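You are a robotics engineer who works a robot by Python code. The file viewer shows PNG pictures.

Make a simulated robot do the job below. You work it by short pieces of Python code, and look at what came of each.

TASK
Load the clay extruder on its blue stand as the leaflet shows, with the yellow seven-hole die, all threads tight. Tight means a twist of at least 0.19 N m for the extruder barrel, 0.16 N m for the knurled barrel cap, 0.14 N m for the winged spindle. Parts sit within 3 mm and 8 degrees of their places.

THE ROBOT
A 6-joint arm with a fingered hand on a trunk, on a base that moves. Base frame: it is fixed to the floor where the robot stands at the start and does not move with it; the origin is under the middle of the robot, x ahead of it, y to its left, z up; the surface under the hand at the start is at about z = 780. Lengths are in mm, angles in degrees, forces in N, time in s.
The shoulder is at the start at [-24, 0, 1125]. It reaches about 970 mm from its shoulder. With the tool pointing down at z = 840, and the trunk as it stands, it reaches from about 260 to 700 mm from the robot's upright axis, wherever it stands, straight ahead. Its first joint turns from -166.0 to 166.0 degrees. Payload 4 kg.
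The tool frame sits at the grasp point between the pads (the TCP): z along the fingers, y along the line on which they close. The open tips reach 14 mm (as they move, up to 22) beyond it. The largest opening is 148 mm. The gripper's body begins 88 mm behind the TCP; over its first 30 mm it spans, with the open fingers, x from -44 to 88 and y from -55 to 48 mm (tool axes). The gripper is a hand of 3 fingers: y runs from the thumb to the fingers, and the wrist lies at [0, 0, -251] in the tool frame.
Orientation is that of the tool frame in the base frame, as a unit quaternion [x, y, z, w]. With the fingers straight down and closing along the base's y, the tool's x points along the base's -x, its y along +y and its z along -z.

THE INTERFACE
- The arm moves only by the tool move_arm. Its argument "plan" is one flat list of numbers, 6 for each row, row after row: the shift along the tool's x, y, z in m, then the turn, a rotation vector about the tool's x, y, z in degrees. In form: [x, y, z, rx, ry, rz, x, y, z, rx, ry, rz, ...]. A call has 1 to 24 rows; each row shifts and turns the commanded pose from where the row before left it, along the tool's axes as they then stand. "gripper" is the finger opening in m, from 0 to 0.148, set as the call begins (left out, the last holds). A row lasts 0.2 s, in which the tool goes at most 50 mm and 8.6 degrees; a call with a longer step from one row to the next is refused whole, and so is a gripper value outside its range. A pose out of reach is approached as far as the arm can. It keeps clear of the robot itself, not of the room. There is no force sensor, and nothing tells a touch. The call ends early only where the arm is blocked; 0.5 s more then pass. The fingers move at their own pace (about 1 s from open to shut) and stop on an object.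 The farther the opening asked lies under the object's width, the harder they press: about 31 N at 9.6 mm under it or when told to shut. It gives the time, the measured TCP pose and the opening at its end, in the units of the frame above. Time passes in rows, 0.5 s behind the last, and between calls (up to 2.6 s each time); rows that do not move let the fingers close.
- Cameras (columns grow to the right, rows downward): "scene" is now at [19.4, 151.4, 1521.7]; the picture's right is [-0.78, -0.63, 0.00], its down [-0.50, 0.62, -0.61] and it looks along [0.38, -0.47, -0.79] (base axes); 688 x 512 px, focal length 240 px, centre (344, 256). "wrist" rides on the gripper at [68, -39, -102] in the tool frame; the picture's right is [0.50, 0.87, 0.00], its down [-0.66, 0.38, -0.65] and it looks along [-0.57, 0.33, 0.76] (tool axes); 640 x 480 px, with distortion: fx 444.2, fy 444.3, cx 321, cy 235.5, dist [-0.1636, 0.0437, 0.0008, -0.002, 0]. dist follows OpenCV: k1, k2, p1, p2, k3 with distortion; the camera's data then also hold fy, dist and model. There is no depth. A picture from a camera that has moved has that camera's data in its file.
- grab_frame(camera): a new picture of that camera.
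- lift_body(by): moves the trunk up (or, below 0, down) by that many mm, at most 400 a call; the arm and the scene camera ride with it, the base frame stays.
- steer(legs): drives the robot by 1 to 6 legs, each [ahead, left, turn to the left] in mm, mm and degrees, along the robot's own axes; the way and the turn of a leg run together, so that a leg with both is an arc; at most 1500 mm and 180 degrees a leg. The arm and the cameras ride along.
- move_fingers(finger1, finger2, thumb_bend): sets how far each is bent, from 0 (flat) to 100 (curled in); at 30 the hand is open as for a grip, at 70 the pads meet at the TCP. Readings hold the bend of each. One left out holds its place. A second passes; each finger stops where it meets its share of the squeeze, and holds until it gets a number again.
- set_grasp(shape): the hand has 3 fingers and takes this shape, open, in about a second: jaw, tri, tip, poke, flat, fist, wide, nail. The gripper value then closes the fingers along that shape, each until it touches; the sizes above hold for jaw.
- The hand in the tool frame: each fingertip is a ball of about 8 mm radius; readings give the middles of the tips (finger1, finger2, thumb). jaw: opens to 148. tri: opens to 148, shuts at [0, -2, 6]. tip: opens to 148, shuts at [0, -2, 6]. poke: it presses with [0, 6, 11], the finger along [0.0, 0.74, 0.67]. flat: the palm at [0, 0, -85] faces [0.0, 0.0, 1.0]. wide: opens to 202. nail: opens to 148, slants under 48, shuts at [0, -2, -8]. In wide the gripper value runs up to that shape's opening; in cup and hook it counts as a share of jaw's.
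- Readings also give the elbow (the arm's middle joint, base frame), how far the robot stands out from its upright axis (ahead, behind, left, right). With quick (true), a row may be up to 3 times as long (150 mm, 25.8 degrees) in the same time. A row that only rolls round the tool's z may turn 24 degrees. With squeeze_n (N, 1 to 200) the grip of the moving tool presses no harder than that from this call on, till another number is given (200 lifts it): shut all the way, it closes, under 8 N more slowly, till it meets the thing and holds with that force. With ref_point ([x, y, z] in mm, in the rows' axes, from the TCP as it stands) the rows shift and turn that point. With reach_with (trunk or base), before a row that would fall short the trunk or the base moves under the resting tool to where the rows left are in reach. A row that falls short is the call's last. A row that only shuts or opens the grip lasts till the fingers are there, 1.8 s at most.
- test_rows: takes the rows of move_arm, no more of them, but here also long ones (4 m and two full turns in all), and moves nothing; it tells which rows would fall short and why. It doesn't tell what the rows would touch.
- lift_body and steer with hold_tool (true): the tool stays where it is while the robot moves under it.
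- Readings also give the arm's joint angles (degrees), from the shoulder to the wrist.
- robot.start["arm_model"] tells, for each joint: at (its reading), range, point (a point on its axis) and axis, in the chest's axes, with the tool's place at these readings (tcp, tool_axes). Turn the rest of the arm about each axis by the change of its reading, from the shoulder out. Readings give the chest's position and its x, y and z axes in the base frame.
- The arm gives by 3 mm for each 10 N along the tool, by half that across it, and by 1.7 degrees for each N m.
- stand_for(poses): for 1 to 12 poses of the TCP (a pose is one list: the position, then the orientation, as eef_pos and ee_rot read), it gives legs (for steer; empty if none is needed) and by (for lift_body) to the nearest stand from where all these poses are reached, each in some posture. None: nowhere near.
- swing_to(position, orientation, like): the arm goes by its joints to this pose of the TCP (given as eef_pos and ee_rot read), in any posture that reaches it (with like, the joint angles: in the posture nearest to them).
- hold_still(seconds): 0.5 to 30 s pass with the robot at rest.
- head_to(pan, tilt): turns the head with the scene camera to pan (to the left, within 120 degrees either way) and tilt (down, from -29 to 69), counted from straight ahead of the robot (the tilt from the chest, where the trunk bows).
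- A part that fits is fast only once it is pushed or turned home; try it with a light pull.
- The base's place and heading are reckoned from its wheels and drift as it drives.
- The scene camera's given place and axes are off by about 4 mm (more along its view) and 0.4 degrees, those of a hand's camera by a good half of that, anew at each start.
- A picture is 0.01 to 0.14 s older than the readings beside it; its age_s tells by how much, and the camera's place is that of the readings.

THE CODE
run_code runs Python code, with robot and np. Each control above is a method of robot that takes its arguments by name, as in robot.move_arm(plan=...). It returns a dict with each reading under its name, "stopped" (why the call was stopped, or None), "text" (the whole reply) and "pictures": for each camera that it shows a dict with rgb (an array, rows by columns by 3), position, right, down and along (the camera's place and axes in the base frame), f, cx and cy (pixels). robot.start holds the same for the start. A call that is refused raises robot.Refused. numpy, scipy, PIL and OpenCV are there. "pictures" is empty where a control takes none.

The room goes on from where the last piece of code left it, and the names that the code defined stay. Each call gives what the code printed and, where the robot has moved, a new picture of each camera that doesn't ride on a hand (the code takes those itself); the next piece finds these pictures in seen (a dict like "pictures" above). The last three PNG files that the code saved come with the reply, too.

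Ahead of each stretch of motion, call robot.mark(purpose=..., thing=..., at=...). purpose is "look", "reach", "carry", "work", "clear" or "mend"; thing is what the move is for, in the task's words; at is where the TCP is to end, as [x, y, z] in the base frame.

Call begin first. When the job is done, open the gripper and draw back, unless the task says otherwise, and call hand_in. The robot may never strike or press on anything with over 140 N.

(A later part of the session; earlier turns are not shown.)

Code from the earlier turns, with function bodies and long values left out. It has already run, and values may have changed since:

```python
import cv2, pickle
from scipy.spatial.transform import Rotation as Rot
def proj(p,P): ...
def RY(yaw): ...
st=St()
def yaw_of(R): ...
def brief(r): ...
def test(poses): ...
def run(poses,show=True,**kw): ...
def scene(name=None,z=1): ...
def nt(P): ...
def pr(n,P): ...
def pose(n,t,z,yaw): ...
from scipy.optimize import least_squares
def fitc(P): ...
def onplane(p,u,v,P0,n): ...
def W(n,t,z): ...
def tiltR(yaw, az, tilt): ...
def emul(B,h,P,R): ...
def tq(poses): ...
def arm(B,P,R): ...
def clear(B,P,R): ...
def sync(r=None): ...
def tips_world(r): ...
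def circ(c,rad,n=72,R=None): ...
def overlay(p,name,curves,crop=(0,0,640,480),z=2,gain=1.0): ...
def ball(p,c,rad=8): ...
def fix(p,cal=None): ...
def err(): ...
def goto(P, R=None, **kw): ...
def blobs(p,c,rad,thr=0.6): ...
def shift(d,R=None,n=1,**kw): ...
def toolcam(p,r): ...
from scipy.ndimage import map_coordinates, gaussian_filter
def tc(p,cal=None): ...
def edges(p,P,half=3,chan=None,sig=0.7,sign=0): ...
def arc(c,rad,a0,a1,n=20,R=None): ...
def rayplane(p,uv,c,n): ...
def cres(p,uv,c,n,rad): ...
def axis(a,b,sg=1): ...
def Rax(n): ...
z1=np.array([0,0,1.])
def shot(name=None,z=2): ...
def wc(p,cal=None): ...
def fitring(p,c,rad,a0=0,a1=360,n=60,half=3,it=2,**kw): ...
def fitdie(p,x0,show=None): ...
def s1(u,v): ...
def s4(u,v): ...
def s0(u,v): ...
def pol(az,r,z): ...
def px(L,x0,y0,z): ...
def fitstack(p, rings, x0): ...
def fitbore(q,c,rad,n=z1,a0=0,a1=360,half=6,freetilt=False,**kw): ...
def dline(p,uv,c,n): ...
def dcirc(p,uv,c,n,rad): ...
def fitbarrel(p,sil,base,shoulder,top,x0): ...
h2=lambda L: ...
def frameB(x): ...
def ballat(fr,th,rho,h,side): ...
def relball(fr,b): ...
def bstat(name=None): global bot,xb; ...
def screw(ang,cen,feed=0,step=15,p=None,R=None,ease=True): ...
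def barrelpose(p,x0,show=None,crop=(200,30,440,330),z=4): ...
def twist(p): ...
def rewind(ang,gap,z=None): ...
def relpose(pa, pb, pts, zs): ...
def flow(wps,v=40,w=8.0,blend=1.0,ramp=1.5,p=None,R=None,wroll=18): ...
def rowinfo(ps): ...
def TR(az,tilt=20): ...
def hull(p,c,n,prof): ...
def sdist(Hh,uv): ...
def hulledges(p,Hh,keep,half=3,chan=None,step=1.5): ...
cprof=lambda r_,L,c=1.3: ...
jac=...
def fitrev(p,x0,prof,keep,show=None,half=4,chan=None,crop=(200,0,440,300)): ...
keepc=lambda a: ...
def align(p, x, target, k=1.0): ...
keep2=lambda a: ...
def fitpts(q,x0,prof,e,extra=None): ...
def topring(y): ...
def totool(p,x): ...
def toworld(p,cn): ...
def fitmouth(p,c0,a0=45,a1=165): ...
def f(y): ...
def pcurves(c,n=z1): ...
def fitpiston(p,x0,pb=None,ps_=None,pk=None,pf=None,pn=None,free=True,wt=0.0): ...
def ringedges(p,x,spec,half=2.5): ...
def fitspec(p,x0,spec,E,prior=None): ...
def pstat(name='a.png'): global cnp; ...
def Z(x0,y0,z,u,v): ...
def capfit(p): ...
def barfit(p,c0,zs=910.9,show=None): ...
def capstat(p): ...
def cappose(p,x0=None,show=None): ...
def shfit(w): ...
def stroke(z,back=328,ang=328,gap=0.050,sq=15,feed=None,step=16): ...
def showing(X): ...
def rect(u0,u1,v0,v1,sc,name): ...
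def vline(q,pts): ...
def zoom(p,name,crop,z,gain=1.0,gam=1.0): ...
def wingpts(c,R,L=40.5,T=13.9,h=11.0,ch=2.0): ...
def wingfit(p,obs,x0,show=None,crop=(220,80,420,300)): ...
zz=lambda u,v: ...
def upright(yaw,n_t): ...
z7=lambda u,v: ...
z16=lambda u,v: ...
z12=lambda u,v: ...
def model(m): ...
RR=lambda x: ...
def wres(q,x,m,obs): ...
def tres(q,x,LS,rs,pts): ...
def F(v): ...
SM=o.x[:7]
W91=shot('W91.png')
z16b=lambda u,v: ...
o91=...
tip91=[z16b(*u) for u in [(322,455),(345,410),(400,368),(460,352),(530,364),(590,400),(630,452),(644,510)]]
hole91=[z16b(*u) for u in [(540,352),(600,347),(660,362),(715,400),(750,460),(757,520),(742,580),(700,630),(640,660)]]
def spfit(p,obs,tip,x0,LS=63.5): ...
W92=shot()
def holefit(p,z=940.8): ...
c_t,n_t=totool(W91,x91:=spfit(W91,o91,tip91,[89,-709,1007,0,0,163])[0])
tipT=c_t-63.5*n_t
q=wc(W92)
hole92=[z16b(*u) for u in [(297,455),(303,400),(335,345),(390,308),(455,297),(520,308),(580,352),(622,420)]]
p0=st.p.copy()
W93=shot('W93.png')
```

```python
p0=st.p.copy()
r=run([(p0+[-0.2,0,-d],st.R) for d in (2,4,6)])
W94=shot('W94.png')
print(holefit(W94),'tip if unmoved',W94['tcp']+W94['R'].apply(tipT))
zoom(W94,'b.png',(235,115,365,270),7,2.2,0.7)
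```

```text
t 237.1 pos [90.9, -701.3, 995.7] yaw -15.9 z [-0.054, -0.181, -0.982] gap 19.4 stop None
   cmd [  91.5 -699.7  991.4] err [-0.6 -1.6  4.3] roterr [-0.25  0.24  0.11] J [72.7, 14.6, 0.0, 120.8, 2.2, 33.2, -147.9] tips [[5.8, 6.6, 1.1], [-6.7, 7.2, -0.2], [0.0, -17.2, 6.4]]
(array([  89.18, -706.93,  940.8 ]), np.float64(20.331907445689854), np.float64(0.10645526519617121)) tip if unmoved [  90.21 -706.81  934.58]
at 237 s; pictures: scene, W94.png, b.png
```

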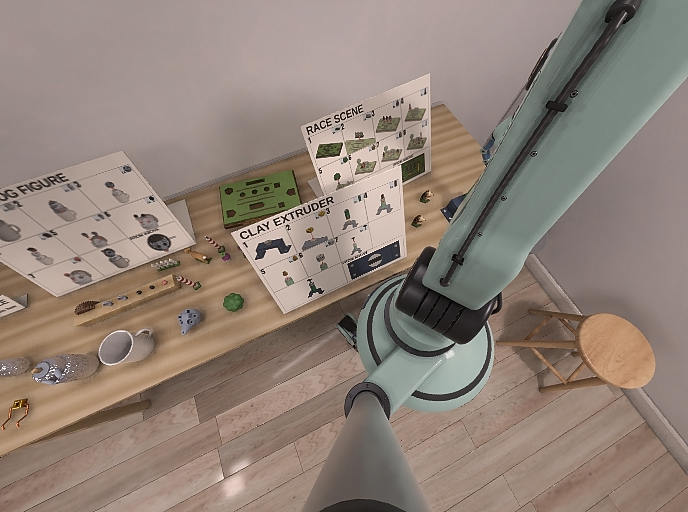

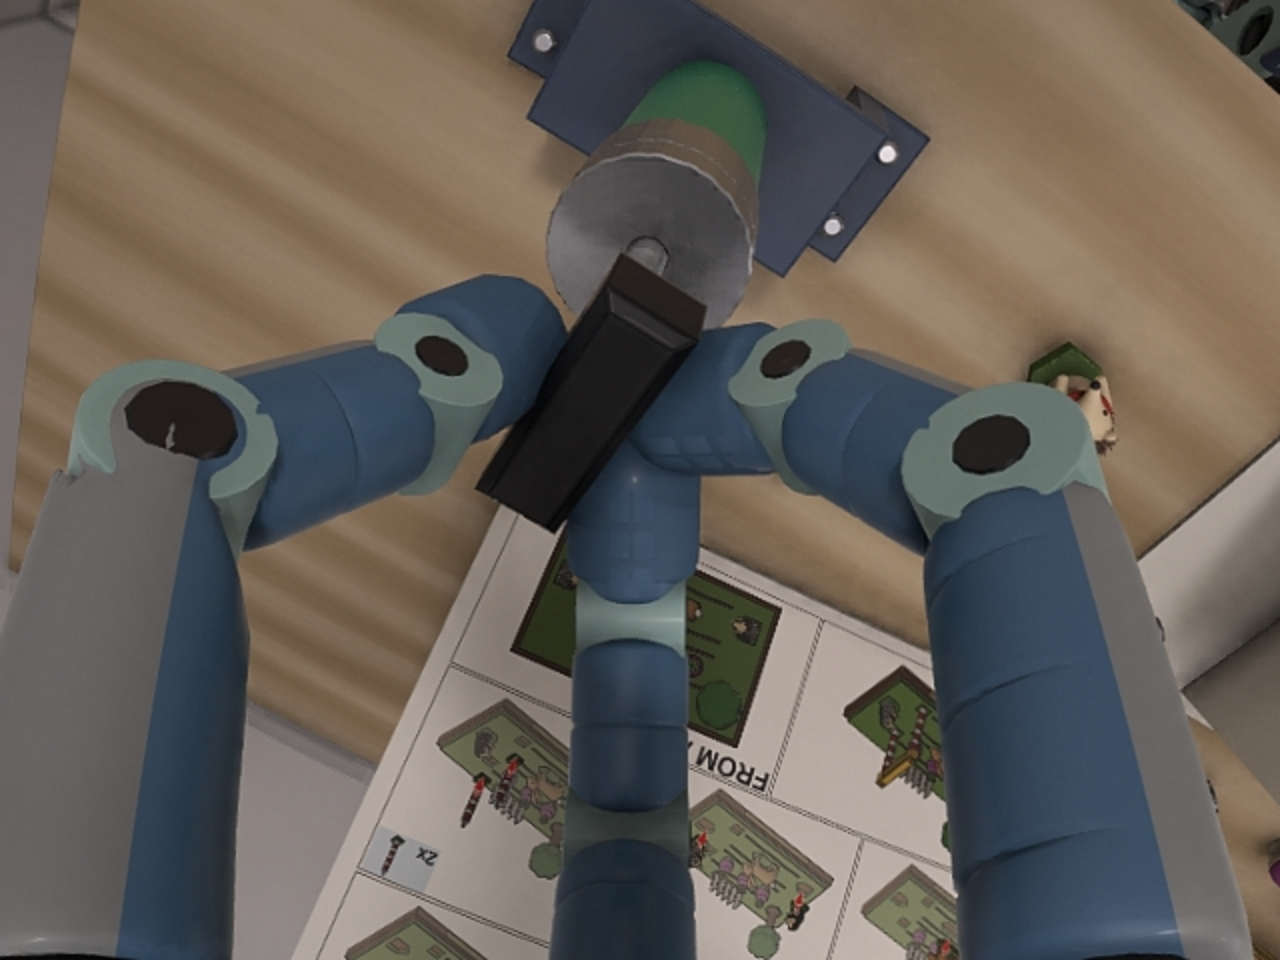

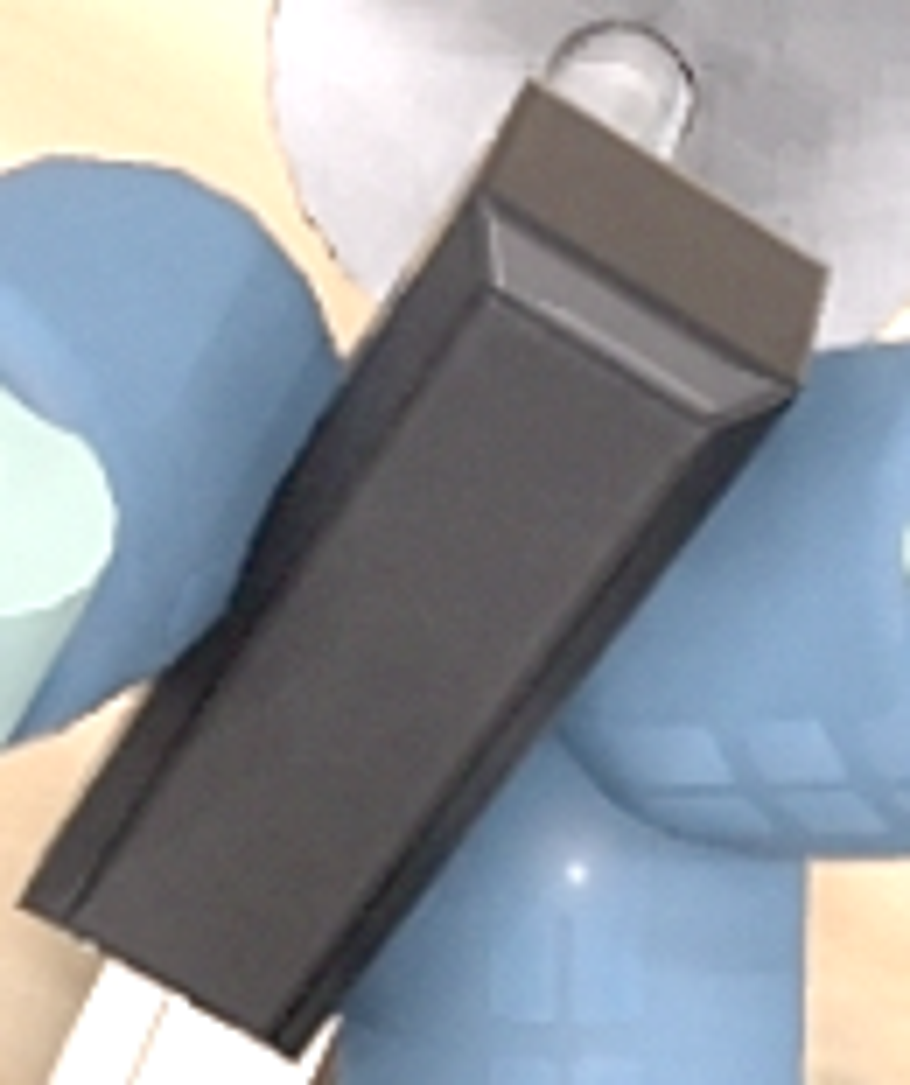

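```python
o94={'A':z7(484,193),'B':z7(801,389),'C':z7(297,1063),'D':z7(17,906),"A'":z7(531,78),"B'":z7(830,271),'a':z7(496,290),'b':z7(708,422),'d':z7(69,925)}
o93={'A':z7(503,188),'B':z7(811,377),'C':z7(315,1045),'D':z7(35,890),"A'":z7(544,69),"B'":z7(838,260),'a':z7(510,280),'b':z7(722,412),'d':z7(88,908)}
for w,o_ in ((W93,o93),(W94,o94)):
    x,tp,e=spfit(w,o_,None,[89,-707,1000,0,0,163]); hc=holefit(w)[0]
    print(x,tp,e,'hole',hc,'lean from hole',np.degrees((x[:2]-hc[:2])/(x[2]-hc[2])),totool(w,x))
x94=x
cen=np.r_[st.p[:2]+(hc[:2]-W94['tcp'][:2]),0]; print(cen,st.p)
ps=screw(308,cen,feed=1.5,step=15,p=st.p+[0,0,2.3]); print(rowinfo(ps)); r=test(ps)
```

```text
[  90.14 -705.76 1000.69   -0.21    0.92  162.81] [  90.38 -706.78  937.2 ] 1.25 hole [  90.08 -706.    940.8 ] lean from hole [0.06 0.23] (array([-0.82, -5.83, -1.64]), array([ 0.01, -0.17, -0.99]))
[  89.65 -706.67 1000.18   -0.47    0.99  162.79] [  90.17 -707.76  936.69] 0.86 hole [  89.18 -706.93  940.8 ] lean from hole [0.45 0.25] (array([-0.67, -6.5 , -3.21]), array([ 0.01, -0.17, -0.98]))
[  90.08 -705.68    0.  ] [  91.49 -699.68  991.43]
(22, array([2., 2., 2., 2., 2., 2., 2., 2., 2., 2., 2., 2., 2., 2., 2., 2., 2.,
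       2., 2., 2., 2., 1.]), array([ 7.2, 14.4, 14.4, 14.4, 14.4, 14.4, 14.4, 14.4, 14.4, 14.4, 14.4,
       14.4, 14.4, 14.4, 14.4, 14.4, 14.4, 14.4, 14.4, 14.4, 14.4,  7.2]), array([1.3, 2.7, 2.7, 2.7, 2.7, 2.7, 2.7, 2.7, 2.7, 2.7, 2.7, 2.7, 2.7,
       2.7, 2.7, 2.7, 2.7, 2.7, 2.7, 2.7, 2.7, 1.3]))
every row is in reach
fingertips at the last pose, as now bent (base frame): [[76.0, -700.0, 989.0], [86.0, -692.0, 990.0], [95.0, -716.0, 988.0]]
at 237 s; pictures: scene
```

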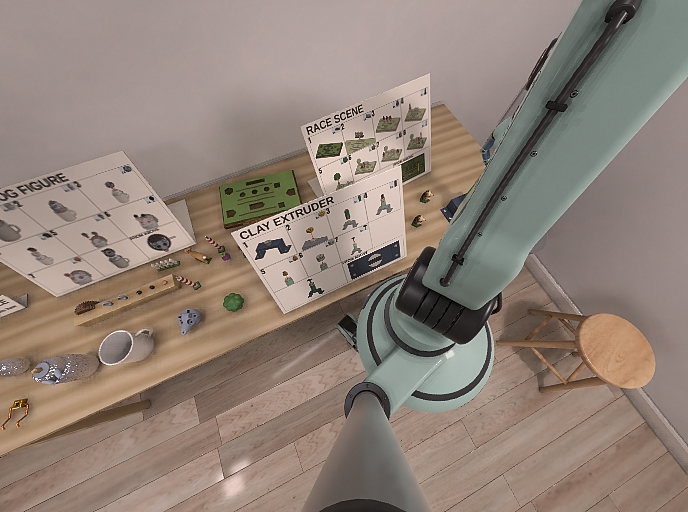

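```python
robot.mark(purpose='work',thing='winged spindle',at=[89,-706,985])
ps=screw(160,cen,feed=0.8,step=8.3,p=st.p+[0,0,2.2]); print(rowinfo(ps))
r=run(ps)
W95=shot('W95.png')
print(holefit(W95),W95['tcp'],twist(W95))
zoom(W95,'b.png',(235,115,365,270),7,2.2,0.7)
```

```text
(21, array([2., 1., 1., 1., 1., 1., 1., 1., 1., 1., 1., 1., 1., 1., 1., 1., 1.,
       1., 1., 1., 0.]), array([3.9, 7.9, 7.9, 7.9, 7.9, 7.9, 7.9, 7.9, 7.9, 7.9, 7.9, 7.9, 7.9,
       7.9, 7.9, 7.9, 7.9, 7.9, 7.9, 7.9, 3.9]), array([0.7, 1.5, 1.5, 1.5, 1.5, 1.5, 1.5, 1.5, 1.5, 1.5, 1.5, 1.5, 1.5,
       1.5, 1.5, 1.5, 1.5, 1.5, 1.5, 1.5, 0.7]))
t 241.6 pos [88.0, -712.3, 996.0] yaw -175.6 z [-0.017, 0.187, -0.982] gap 17.5 stop None
   cmd [  90.8 -711.8  992.8] err [-2.8 -0.5  3.2] roterr [0.19 0.11 0.44] J [77.4, 27.1, 0.0, 101.3, 9.9, 61.2, 1.8] tips [[5.9, 7.7, 1.9], [-6.7, 7.7, 0.9], [0.8, -17.1, 7.2]]
(array([  88.03, -706.16,  940.8 ]), np.float64(19.9976728019782), np.float64(0.15300599187350983)) [  88.43 -712.23  995.52] 0.49
at 242 s; pictures: scene, W95.png, b.png
```

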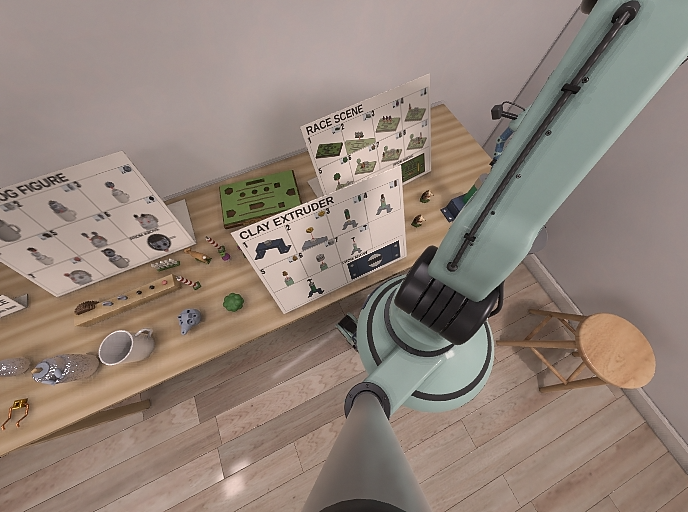

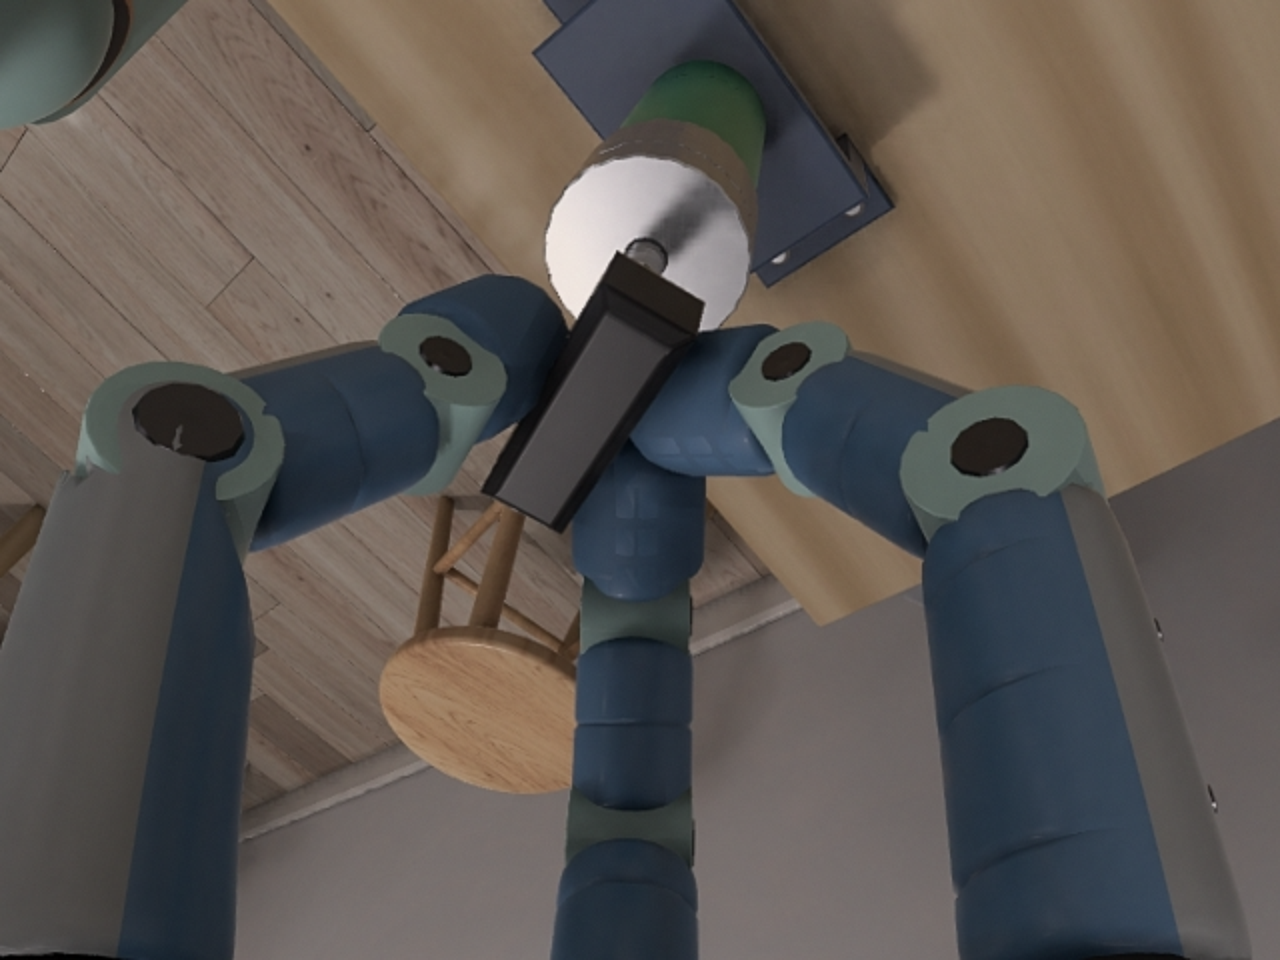

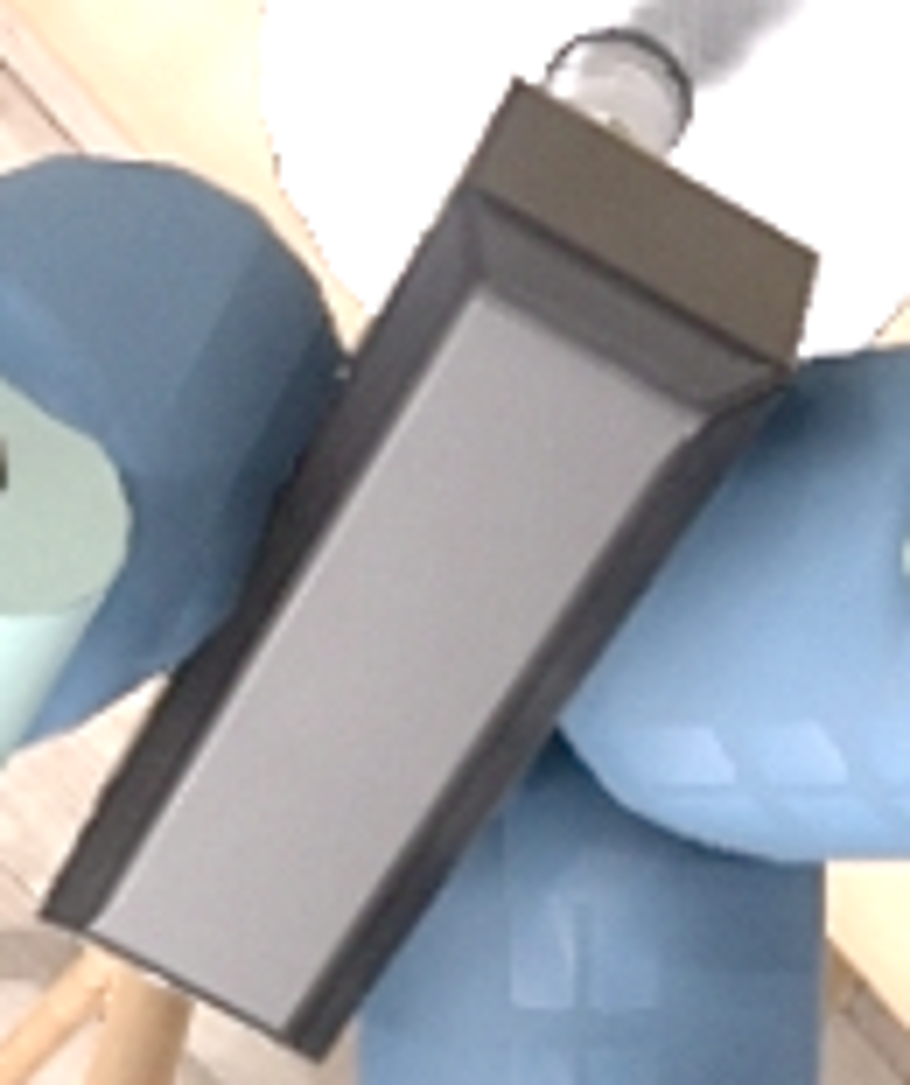

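```python
o95={'A':z7(471,188),'B':z7(792,374),'C':z7(319,1062),'D':z7(40,916),"A'":z7(516,76),"B'":z7(819,257),'a':z7(481,287),'b':z7(703,413),'d':z7(91,931)}
def capfree(p,c0=(89,-706.5,940.5),hole=True):
    q=wc(p); az=yaw_of(p['R'])+210; y=np.array(c0,float)
    for it in range(4):
        e,_=edges(q,arc(y,20.3,az-112,az+100,70),half=5 if it<2 else 2)
        # keep the two sides, where the rim is a clean outline
        P=rayplane(q,e,y,z1); a=(np.degrees(np.arctan2(P[:,1]-y[1],P[:,0]-y[0]))-az+180)%360-180
        o=least_squares(lambda y:cres(q,e,y,z1,20.3),y,loss='soft_l1',f_scale=0.1); y=o.x
    return y
for w,o_,a in ((W93,o93,163),(W94,o94,163),(W95,o95,6)):
    x,tp,e=spfit(w,o_,None,[89,-707,1000,0,0,a]); y=capfree(w)
    print(x,e,'cap',y,'rel',x[:3]-y,totool(w,x)[0])
```

```text
[  90.14 -705.76 1000.69   -0.21    0.92  162.81] 1.25 cap [  89.3  -705.92  942.66] rel [ 0.84  0.16 58.03] [-0.82 -5.83 -1.64]
[  89.65 -706.67 1000.18   -0.47    0.99  162.79] 0.86 cap [  89.   -706.88  941.26] rel [ 0.65  0.22 58.91] [-0.67 -6.5  -3.21]
[  86.97 -706.8   999.02    0.68   -0.79    5.32] 0.62 cap [  86.98 -706.41  938.35] rel [-0.01 -0.4  60.67] [-1.05 -6.08 -2.41]
at 242 s; pictures: none, as the robot has not moved
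```

```python
ps=screw(164,cen,feed=0.0,step=14,p=st.p+[0,0,0.3]); print(rowinfo(ps)); r=test(ps)
if 'every row' in r['text']:
    r=run(ps,quick=True)
    W96=shot('W96.png')
    print(holefit(W96),W96['tcp'],twist(W96))
    zoom(W96,'b.png',(235,115,365,270),7,2.2,0.7)
```

```text
(13, array([1., 1., 1., 1., 1., 1., 1., 1., 1., 1., 1., 1., 1.]), array([ 6.7, 13.4, 13.4, 13.4, 13.4, 13.4, 13.4, 13.4, 13.4, 13.4, 13.4,
       13.4,  6.7]), array([1.3, 2.5, 2.5, 2.5, 2.5, 2.5, 2.5, 2.5, 2.5, 2.5, 2.5, 2.5, 1.3]))
every row is in reach
fingertips at the last pose, as now bent (base frame): [[78.0, -697.0, 990.0], [91.0, -693.0, 991.0], [92.0, -718.0, 990.0]]
t 244.7 pos [87.8, -701.9, 993.7] yaw 20.0 z [0.067, -0.174, -0.982] gap 17.3 stop None
   cmd [  87.7 -700.   993.1] err [ 0.1 -1.9  0.6] roterr [-0.11 -0.18  0.1 ] J [77.5, 14.3, 0.0, 122.5, 17.0, 31.9, 159.5] tips [[4.4, 8.1, 2.2], [-6.8, 8.1, 0.5], [0.8, -17.1, 7.2]]
(array([  88.77, -706.95,  940.8 ]), np.float64(19.84397537865336), np.float64(0.18215605501382726)) [  87.28 -701.16  993.95] 0.12
at 245 s; pictures: scene, W96.png, b.png
```

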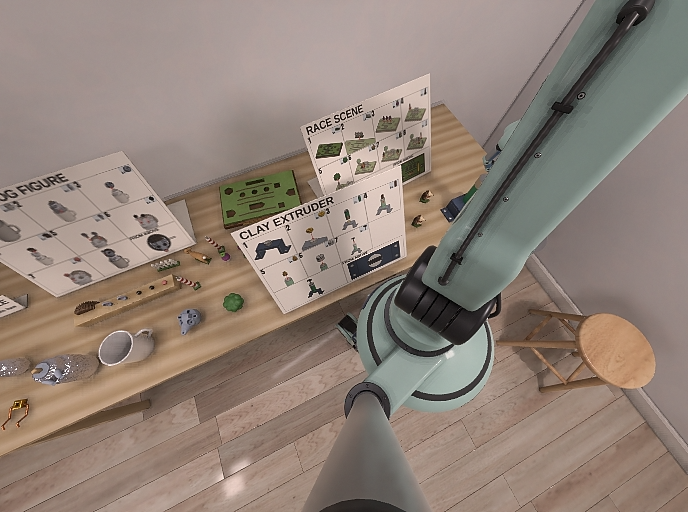

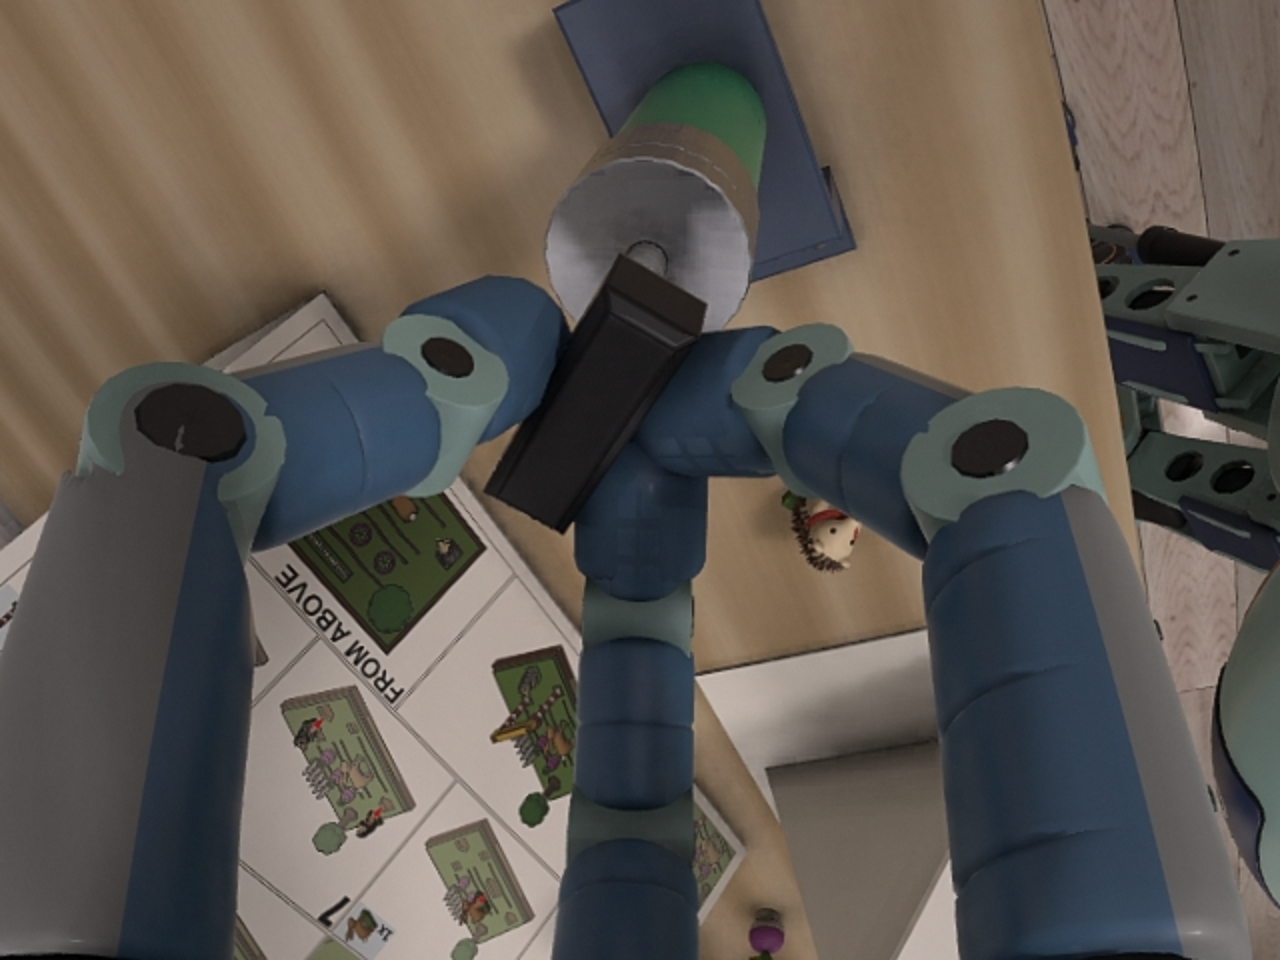

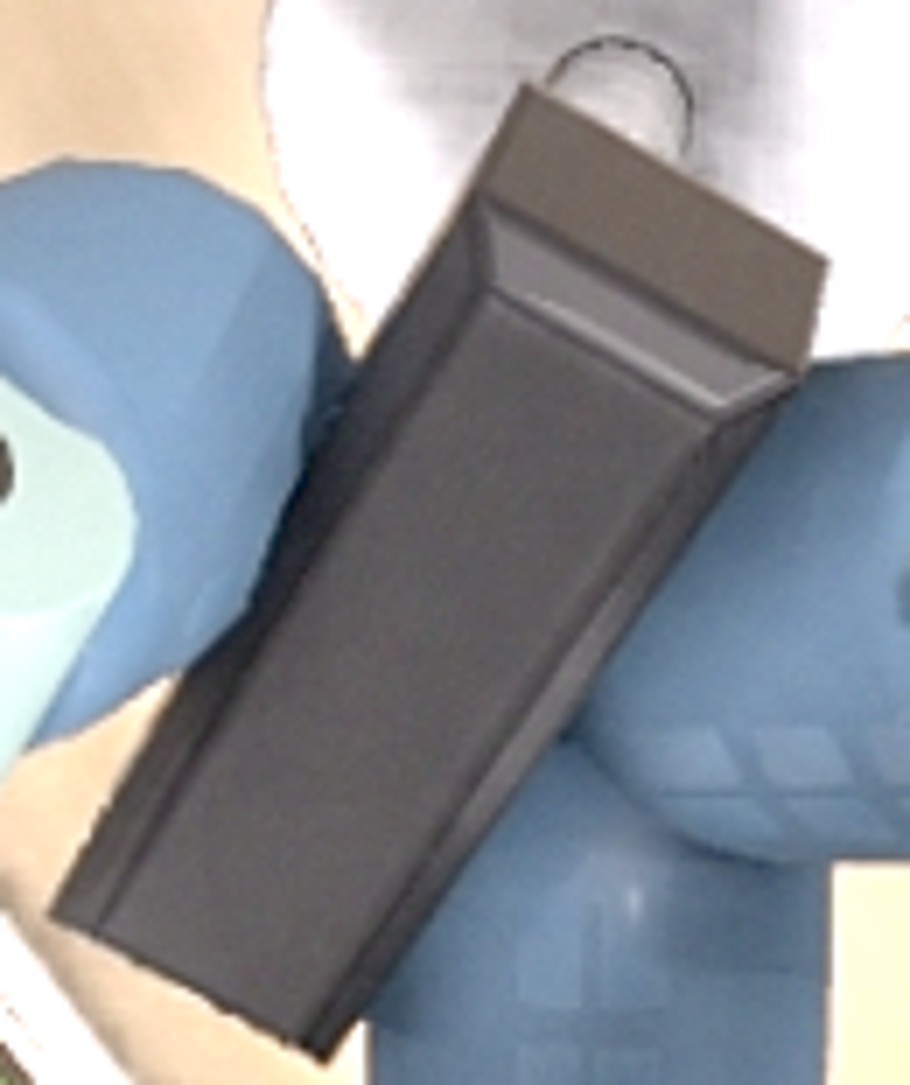

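```python
o96={'A':z7(479,192),'B':z7(801,380),'C':z7(328,1066),'D':z7(46,914),"A'":z7(525,82),"B'":z7(831,262),'a':z7(491,290),'b':z7(711,421),'d':z7(99,930)}
x96,tp,e=spfit(W96,o96,None,[89,-707,997,0,0,202]); print(x96,tp,e,totool(W96,x96)[0])
CEN=np.array([90.2,-705.0,0])
def grip_pose(wing_az,yaw,z,dl=4.5):
    fa=np.array([yaw+30,yaw+150,yaw-90]); d=np.abs((fa-wing_az)%180-90); i=int(np.argmin(d))
    a=np.radians(fa[i]); print('single finger',['finger2','finger1','thumb'][i],'off by',round(d[i],1))
    return np.r_[CEN[:2]-dl*np.array([np.cos(a),np.sin(a)]),z],RY(yaw)
def windback(p1,yaw1,step=23):
    y0=yaw_of(st.R); tot=(yaw1-y0)%360
    T=RY(y0).inv()*st.R; tv=T.as_rotvec()        # lean, in tool axes
    lean=st.R*RY(y0).inv(); lv=lean.as_rotvec()  # lean, in base axes
    n=int(np.ceil(tot/step))+1; sp=np.ones(n); sp[0]=sp[-1]=0.5; ks=np.cumsum(sp)/sp.sum()
    return [(st.p+(p1-st.p)*k,Rot.from_rotvec(lv*(1-min(1,k*1.3)))*RY(y0+tot*k)) for k in ks]
waz=x96[5]%180; yaw1=waz-60
p1,R1=grip_pose(waz,yaw1,x96[2]+1.0); print(p1,yaw1)
ps=windback(p1,yaw1); print(rowinfo(ps)); r=test(ps)
```

```text
[  89.96 -705.69  997.46   -0.35    0.3   200.85] [  90.35 -706.03  933.97] 0.44 [-0.97 -5.74 -2.48]
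single finger finger1 off by 0.0
[  91.8  -709.21  998.46] -39.145478427792625
(15, array([0., 1., 1., 1., 1., 1., 1., 1., 1., 1., 1., 1., 1., 1., 0.]), array([-10.7, -21.5, -21.5, -21.5, -21.5, -21.5, -21.5, -21.5, -21.5,
       -21.5, -21.5, -21.5, -21.5, -21.5, -10.7]), array([0.5, 1. , 1. , 1. , 1. , 1. , 1. , 1. , 1. , 1. , 1. , 0.3, 0. ,
       0. , 0. ]))
every row is in reach
fingertips at the last pose, as now bent (base frame): [[91.0, -701.0, 997.0], [101.0, -709.0, 998.0], [80.0, -724.0, 992.0]]
at 245 s; pictures: scene
```

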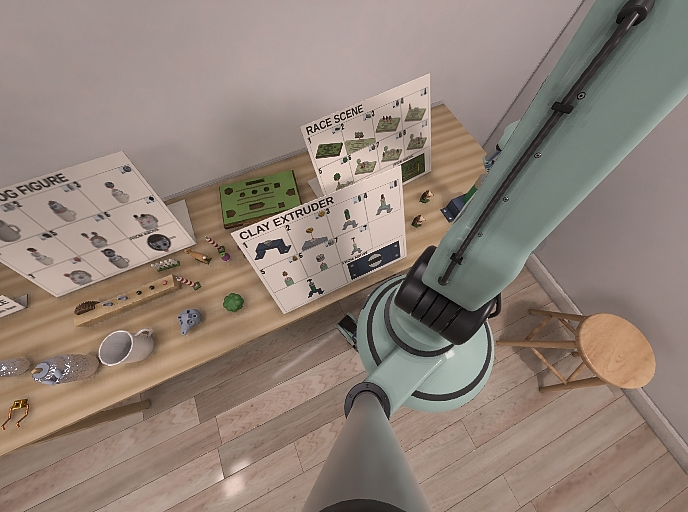

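```python
r=run([(st.p,st.R)]+ps,gripper=0.060,quick=True)
W97=shot('W97.png')
q=wc(W97)
overlay(q,'a.png',[(wingpts(np.array([89.3,-706.5,997.4]),Rot.from_euler('z',waz,degrees=True)),'red')],crop=(220,80,420,300),z=5,gain=2)
```

```text
t 249.1 pos [90.3, -709.3, 997.8] yaw -38.6 z [-0.003, 0.003, -1.0] gap 59.5 stop None
   cmd [  91.8 -709.2  998.5] err [-1.5 -0.1 -0.7] roterr [0.18 0.18 0.5 ] J [76.5, 20.2, 0.0, 111.1, 10.0, 47.6, -134.6] tips [[33.3, 18.7, 6.8], [-32.9, 18.9, 6.5], [0.1, -37.4, 5.2]]
at 249 s; pictures: scene, W97.png, a.png
```

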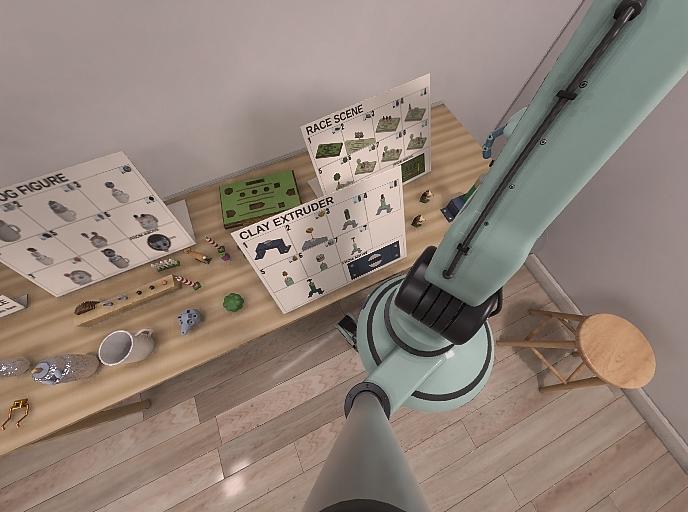

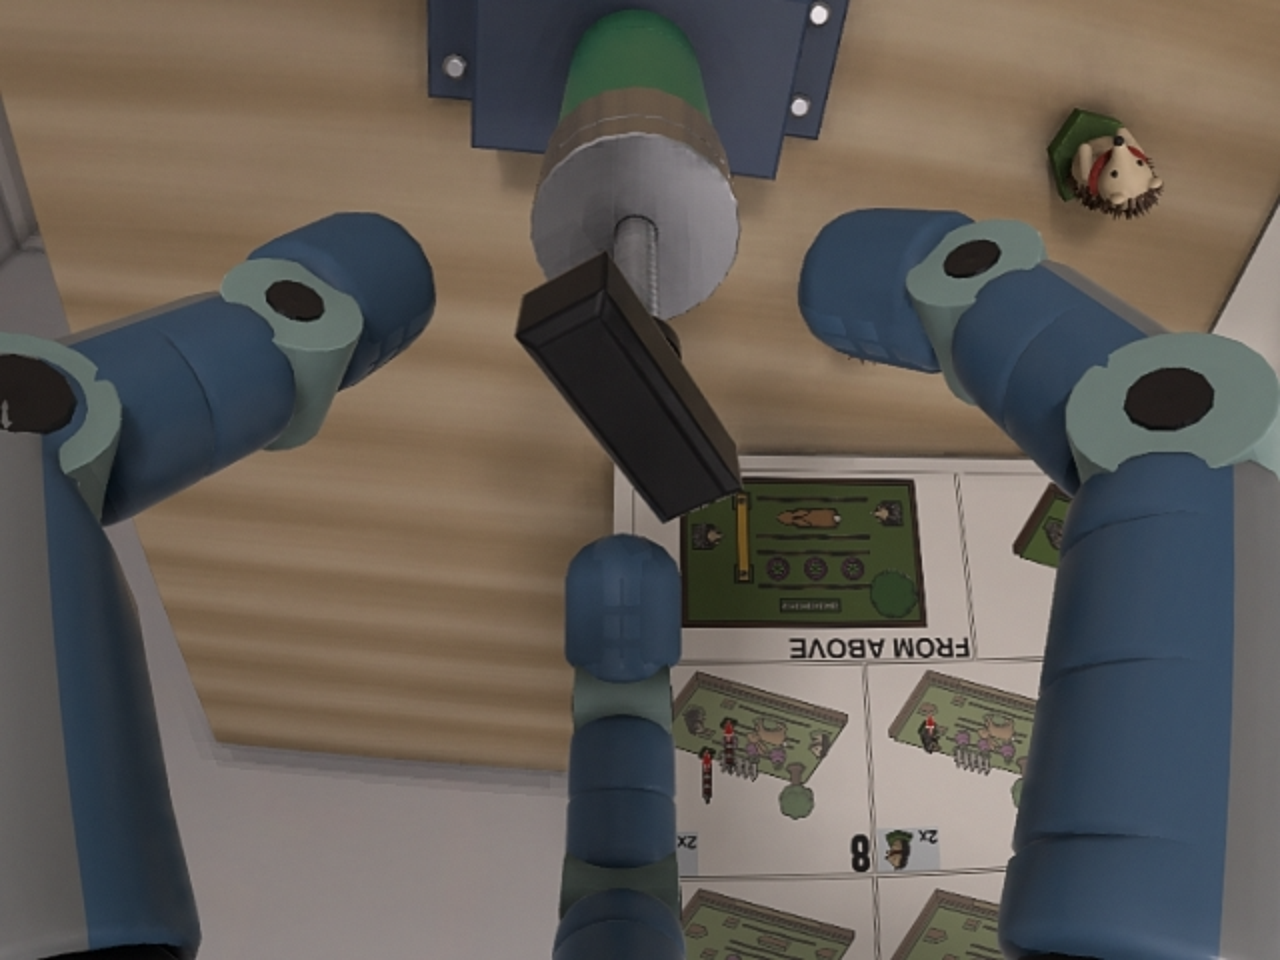

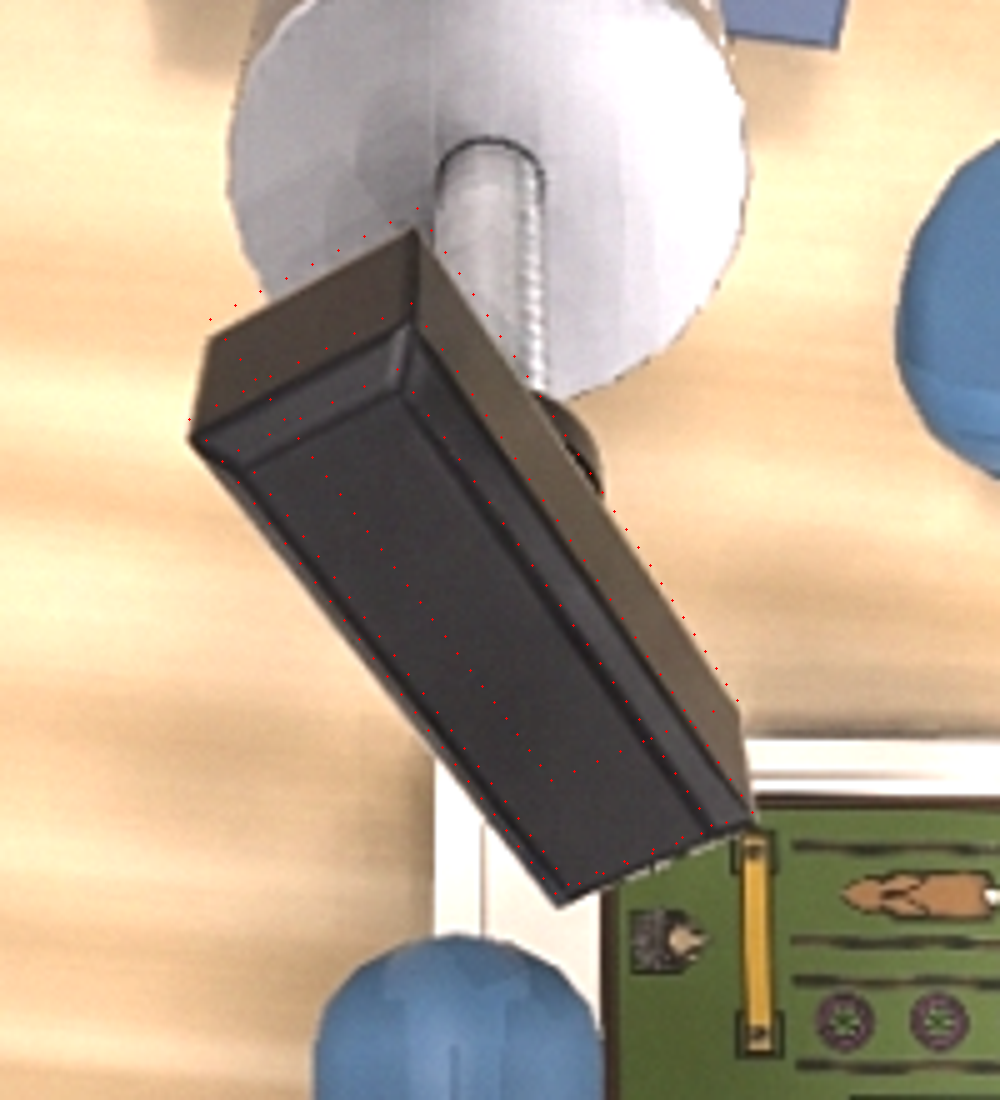

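```python
o97={'A':zz(187,438),'B':zz(412,320),'C':zz(754,823),'D':zz(559,908),"A'":zz(207,339),"B'":zz(414,229),'a':zz(243,470),'b':zz(400,391)}
x97,tp,e=spfit(W97,o97,None,[89,-707,997,0,0,201]); print(x97,tp,e,totool(W97,x97)[0],W97['tcp'])
def boxhull(q,x):
    M=np.array([(sx*l,sy*t,z) for (l,t,z) in [(SM[0]/2,SM[1]/2,0),(SM[0]/2,SM[1]/2,-SM[2]),(SM[0]/2-SM[3],SM[1]/2-SM[3],SM[4])] for sx in (1,-1) for sy in (1,-1)])
    U=proj(q,Rot.from_euler('z',x[3],degrees=True).apply(M)+x[:3]); return U[cv2.convexHull(U.astype(np.float32),returnPoints=False)[:,0]]
def autowing(p,x0,show=None):
    q=wc(p); x=np.array(x0,float); img=gaussian_filter(p['rgb'].astype(float).max(axis=2),0.6)
    for it in range(6):
        Hh=boxhull(q,x); c=Hh.mean(0); E=[]; hf=[10,7,4,2.5,2,2][it]
        for a,b in zip(Hh,np.roll(Hh,-1,0)):
            Ln=np.linalg.norm(b-a)
            if Ln<8: continue
            t=(b-a)/Ln; n=np.array([t[1],-t[0]]); n*=np.sign(n@((a+b)/2-c))
            for u in np.arange(3,Ln-3,2.):
                ss=np.arange(-hf,hf+.01,.1); X=a+u*t+ss[:,None]*n; v=map_coordinates(img,[X[:,1],X[:,0]],order=1); d=np.gradient(v,.1); i=np.argmax(d)
                if 0<i<len(ss)-1 and d[i]>7: E.append(X[i])
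        E=np.array(E); f=lambda y:sdist(boxhull(q,y),E)
        o=least_squares(f,x,jac=jac(f),loss='cauchy',f_scale=0.5); x=o.x
    if show: overlay(q,show,[(wingpts(x[:3],Rot.from_euler('z',x[3],degrees=True),h=SM[2]),'red')],crop=(220,80,420,300),z=4,gain=1.8)
    return x,np.round(np.median(np.abs(o.fun)),2),len(E),p['R'].inv().apply(x[:3]-p['tcp'])
print(autowing(W97,[89.3,-706.5,997.4,21],'a.png'))
print(holefit(W97))
```

```text
[  89.91 -706.51  998.04   -0.09    0.99  201.09] [  90.01 -707.6   934.55] 0.62 [ 2.04  1.41 -0.42] [  90.62 -708.88  997.62]
(array([  89.81, -706.54,  998.29,   21.28]), np.float64(0.21), 157, array([ 2.1 ,  1.32, -0.66]))
(array([  88.41, -706.85,  940.8 ]), np.float64(20.071021887779985), np.float64(0.10499968331828491))
at 249 s; pictures: a.png
```

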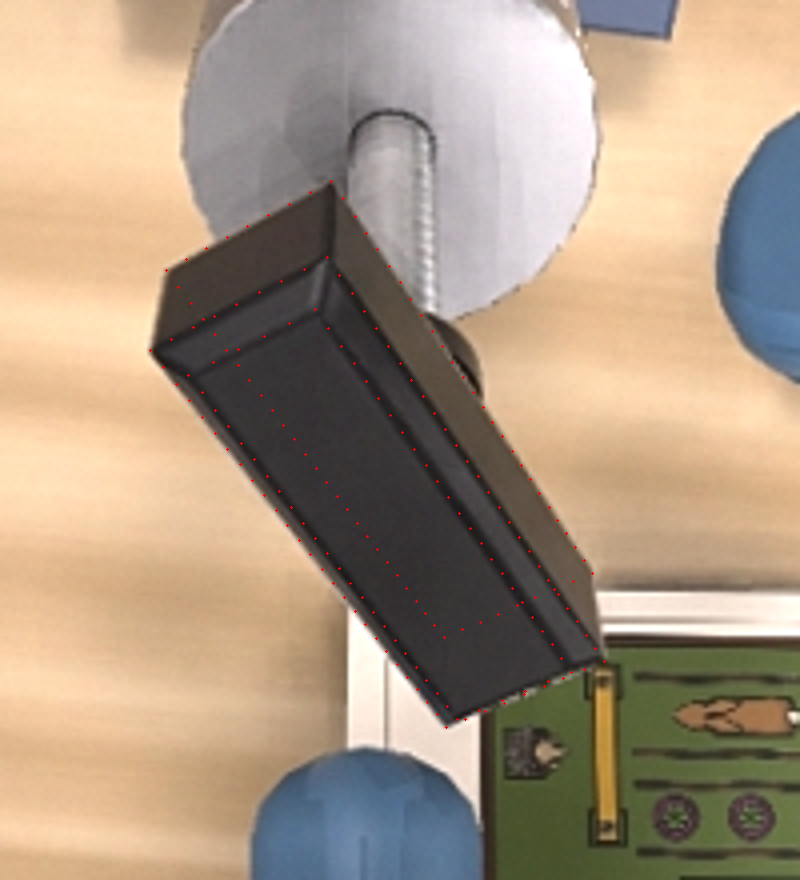

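```python
off=np.array([2.1,1.35,0]); want=4.5*np.array([0.866,0.5,0])
p1=st.p+st.R.apply(off-want)
r=run([(p1,st.R)]*4,gripper=0.018,squeeze_n=8)
W98=shot('W98.png'); print(autowing(W98,[89.8,-706.5,998,21],'a.png'))
```

```text
t 250.3 pos [90.2, -710.9, 998.3] yaw -39.0 z [-0.003, 0.003, -1.0] gap 22.0 stop None
   cmd [  92.6 -711.   998.5] err [-2.4  0.1 -0.2] roterr [0.18 0.18 0.14] J [76.5, 20.5, 0.0, 110.7, 10.0, 47.7, -134.3] tips [[16.6, 8.4, 5.7], [-12.2, 5.7, 3.5], [0.1, -15.9, 4.1]]
(array([  90.1 , -706.34,  997.94,   21.01]), np.float64(0.3), 130, array([ 3.29,  3.02, -0.19]))
at 250 s; pictures: scene, W98.png, a.png
```

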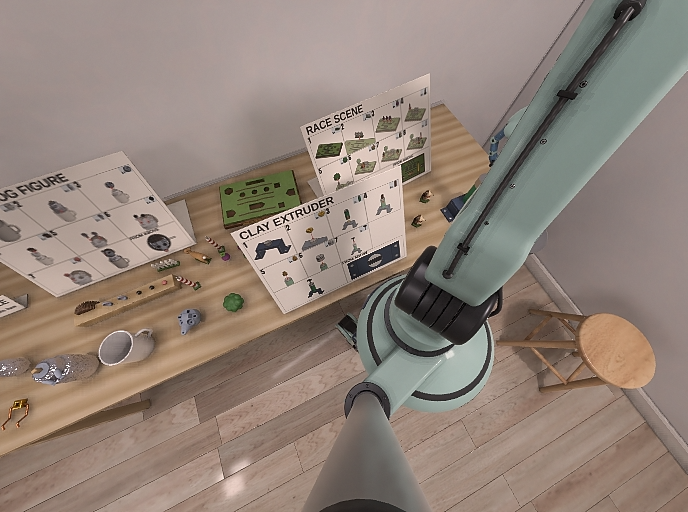

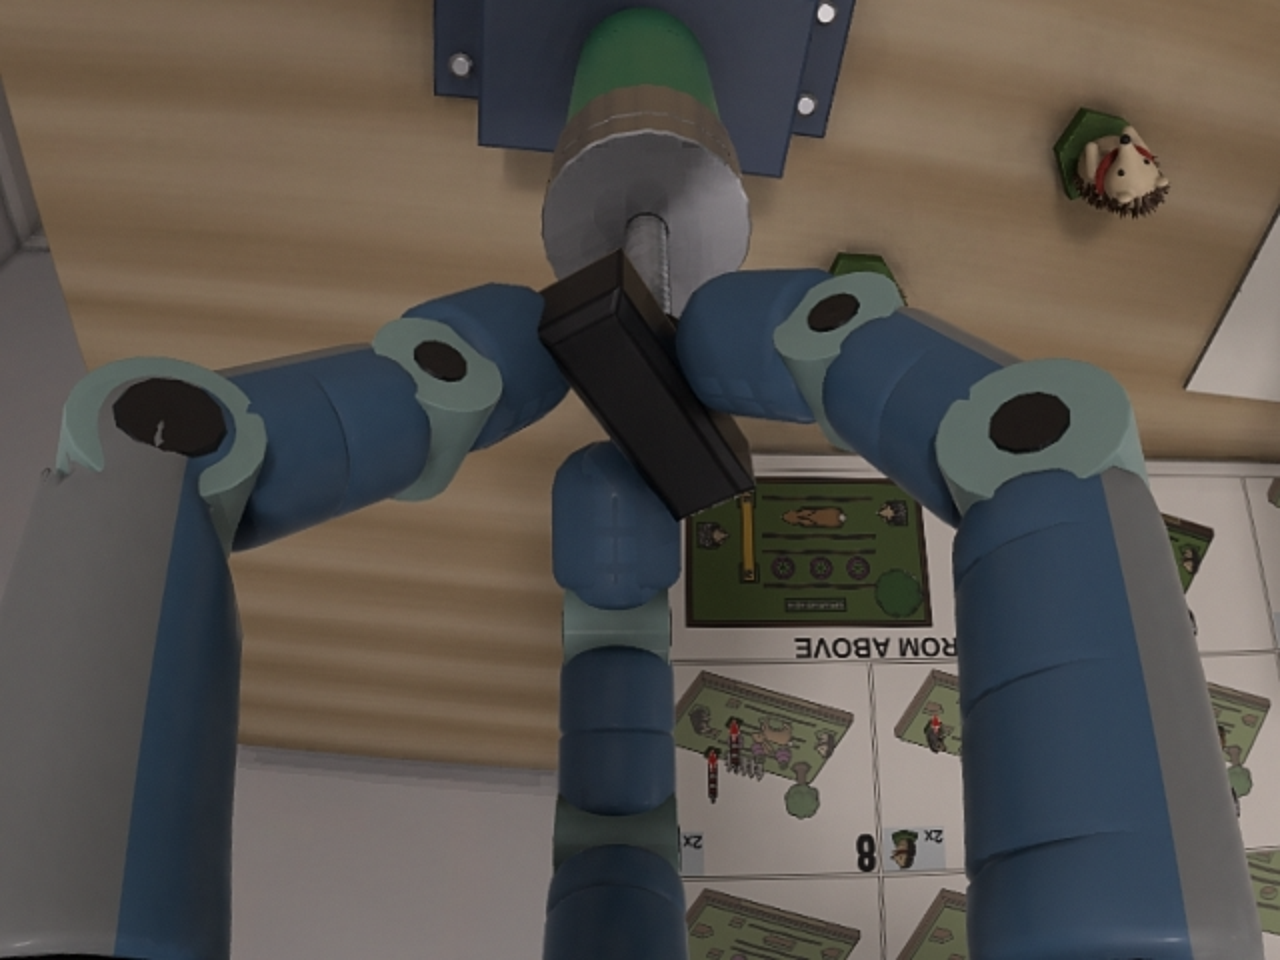

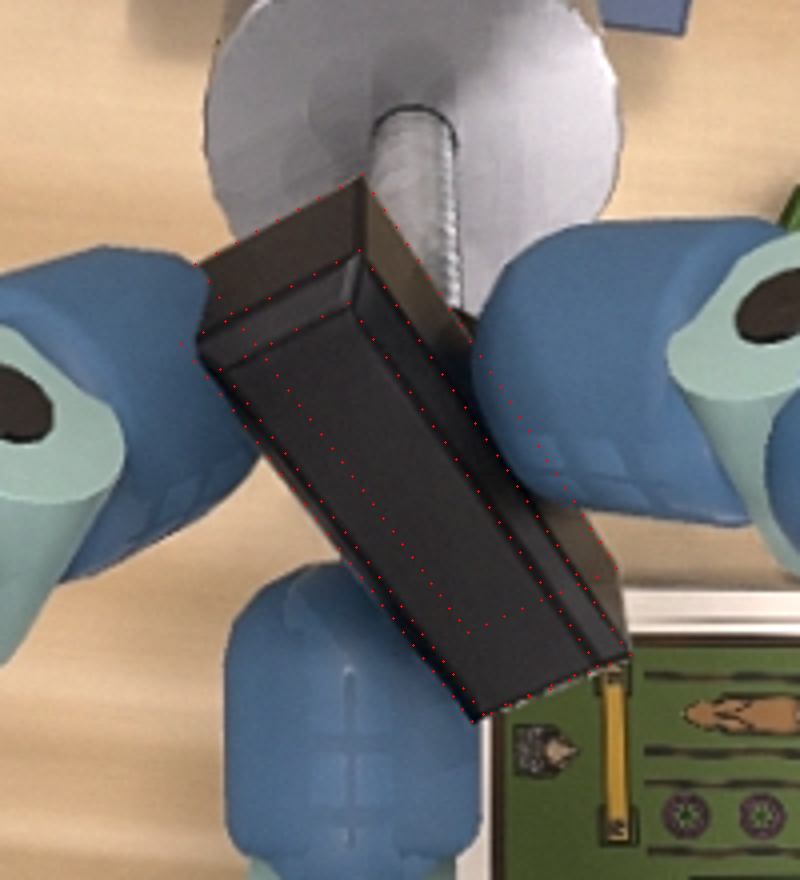

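```python
cen=np.r_[(st.p+st.R.apply([3.5,2.7,0]))[:2],0]; print(cen)
cen=np.r_[(cen[:2]+CEN[:2])/2,0]
ps=screw(299,cen,feed=2.0,step=16); print(rowinfo(ps))
r=run(ps,quick=True)
W99=shot('W99.png'); print(autowing(W99,[89.8,-706.5,996,21-299],'a.png'),twist(W99))
```

```text
[  91.62 -706.73    0.  ]
(20, array([1., 1., 1., 1., 1., 1., 1., 1., 1., 1., 1., 1., 1., 1., 1., 1., 1.,
       1., 1., 1.]), array([ 7.9, 15.7, 15.7, 15.7, 15.7, 15.7, 15.7, 15.7, 15.7, 15.7, 15.7,
       15.7, 15.7, 15.7, 15.7, 15.7, 15.7, 15.7, 15.7,  7.9]), array([0., 0., 0., 0., 0., 0., 0., 0., 0., 0., 0., 0., 0., 0., 0., 0., 0.,
       0., 0., 0.]))
t 254.8 pos [95.5, -709.1, 995.0] yaw 22.0 z [0.004, 0.001, -1.0] gap 19.9 stop None
   cmd [  96.3 -706.9  996.5] err [-0.8 -2.2 -1.5] roterr [ 0.04 -0.22  0.16] J [76.0, 20.3, 0.0, 111.2, 10.3, 47.2, 164.9] tips [[15.9, 10.2, 6.0], [-12.0, 5.4, 3.9], [1.5, -14.7, 4.7]]
(array([  90.27, -705.78,  996.25, -277.36]), np.float64(0.2), 111, array([3.44, 4.3 , 0.04])) 0.28
at 255 s; pictures: scene, W99.png, a.png
```

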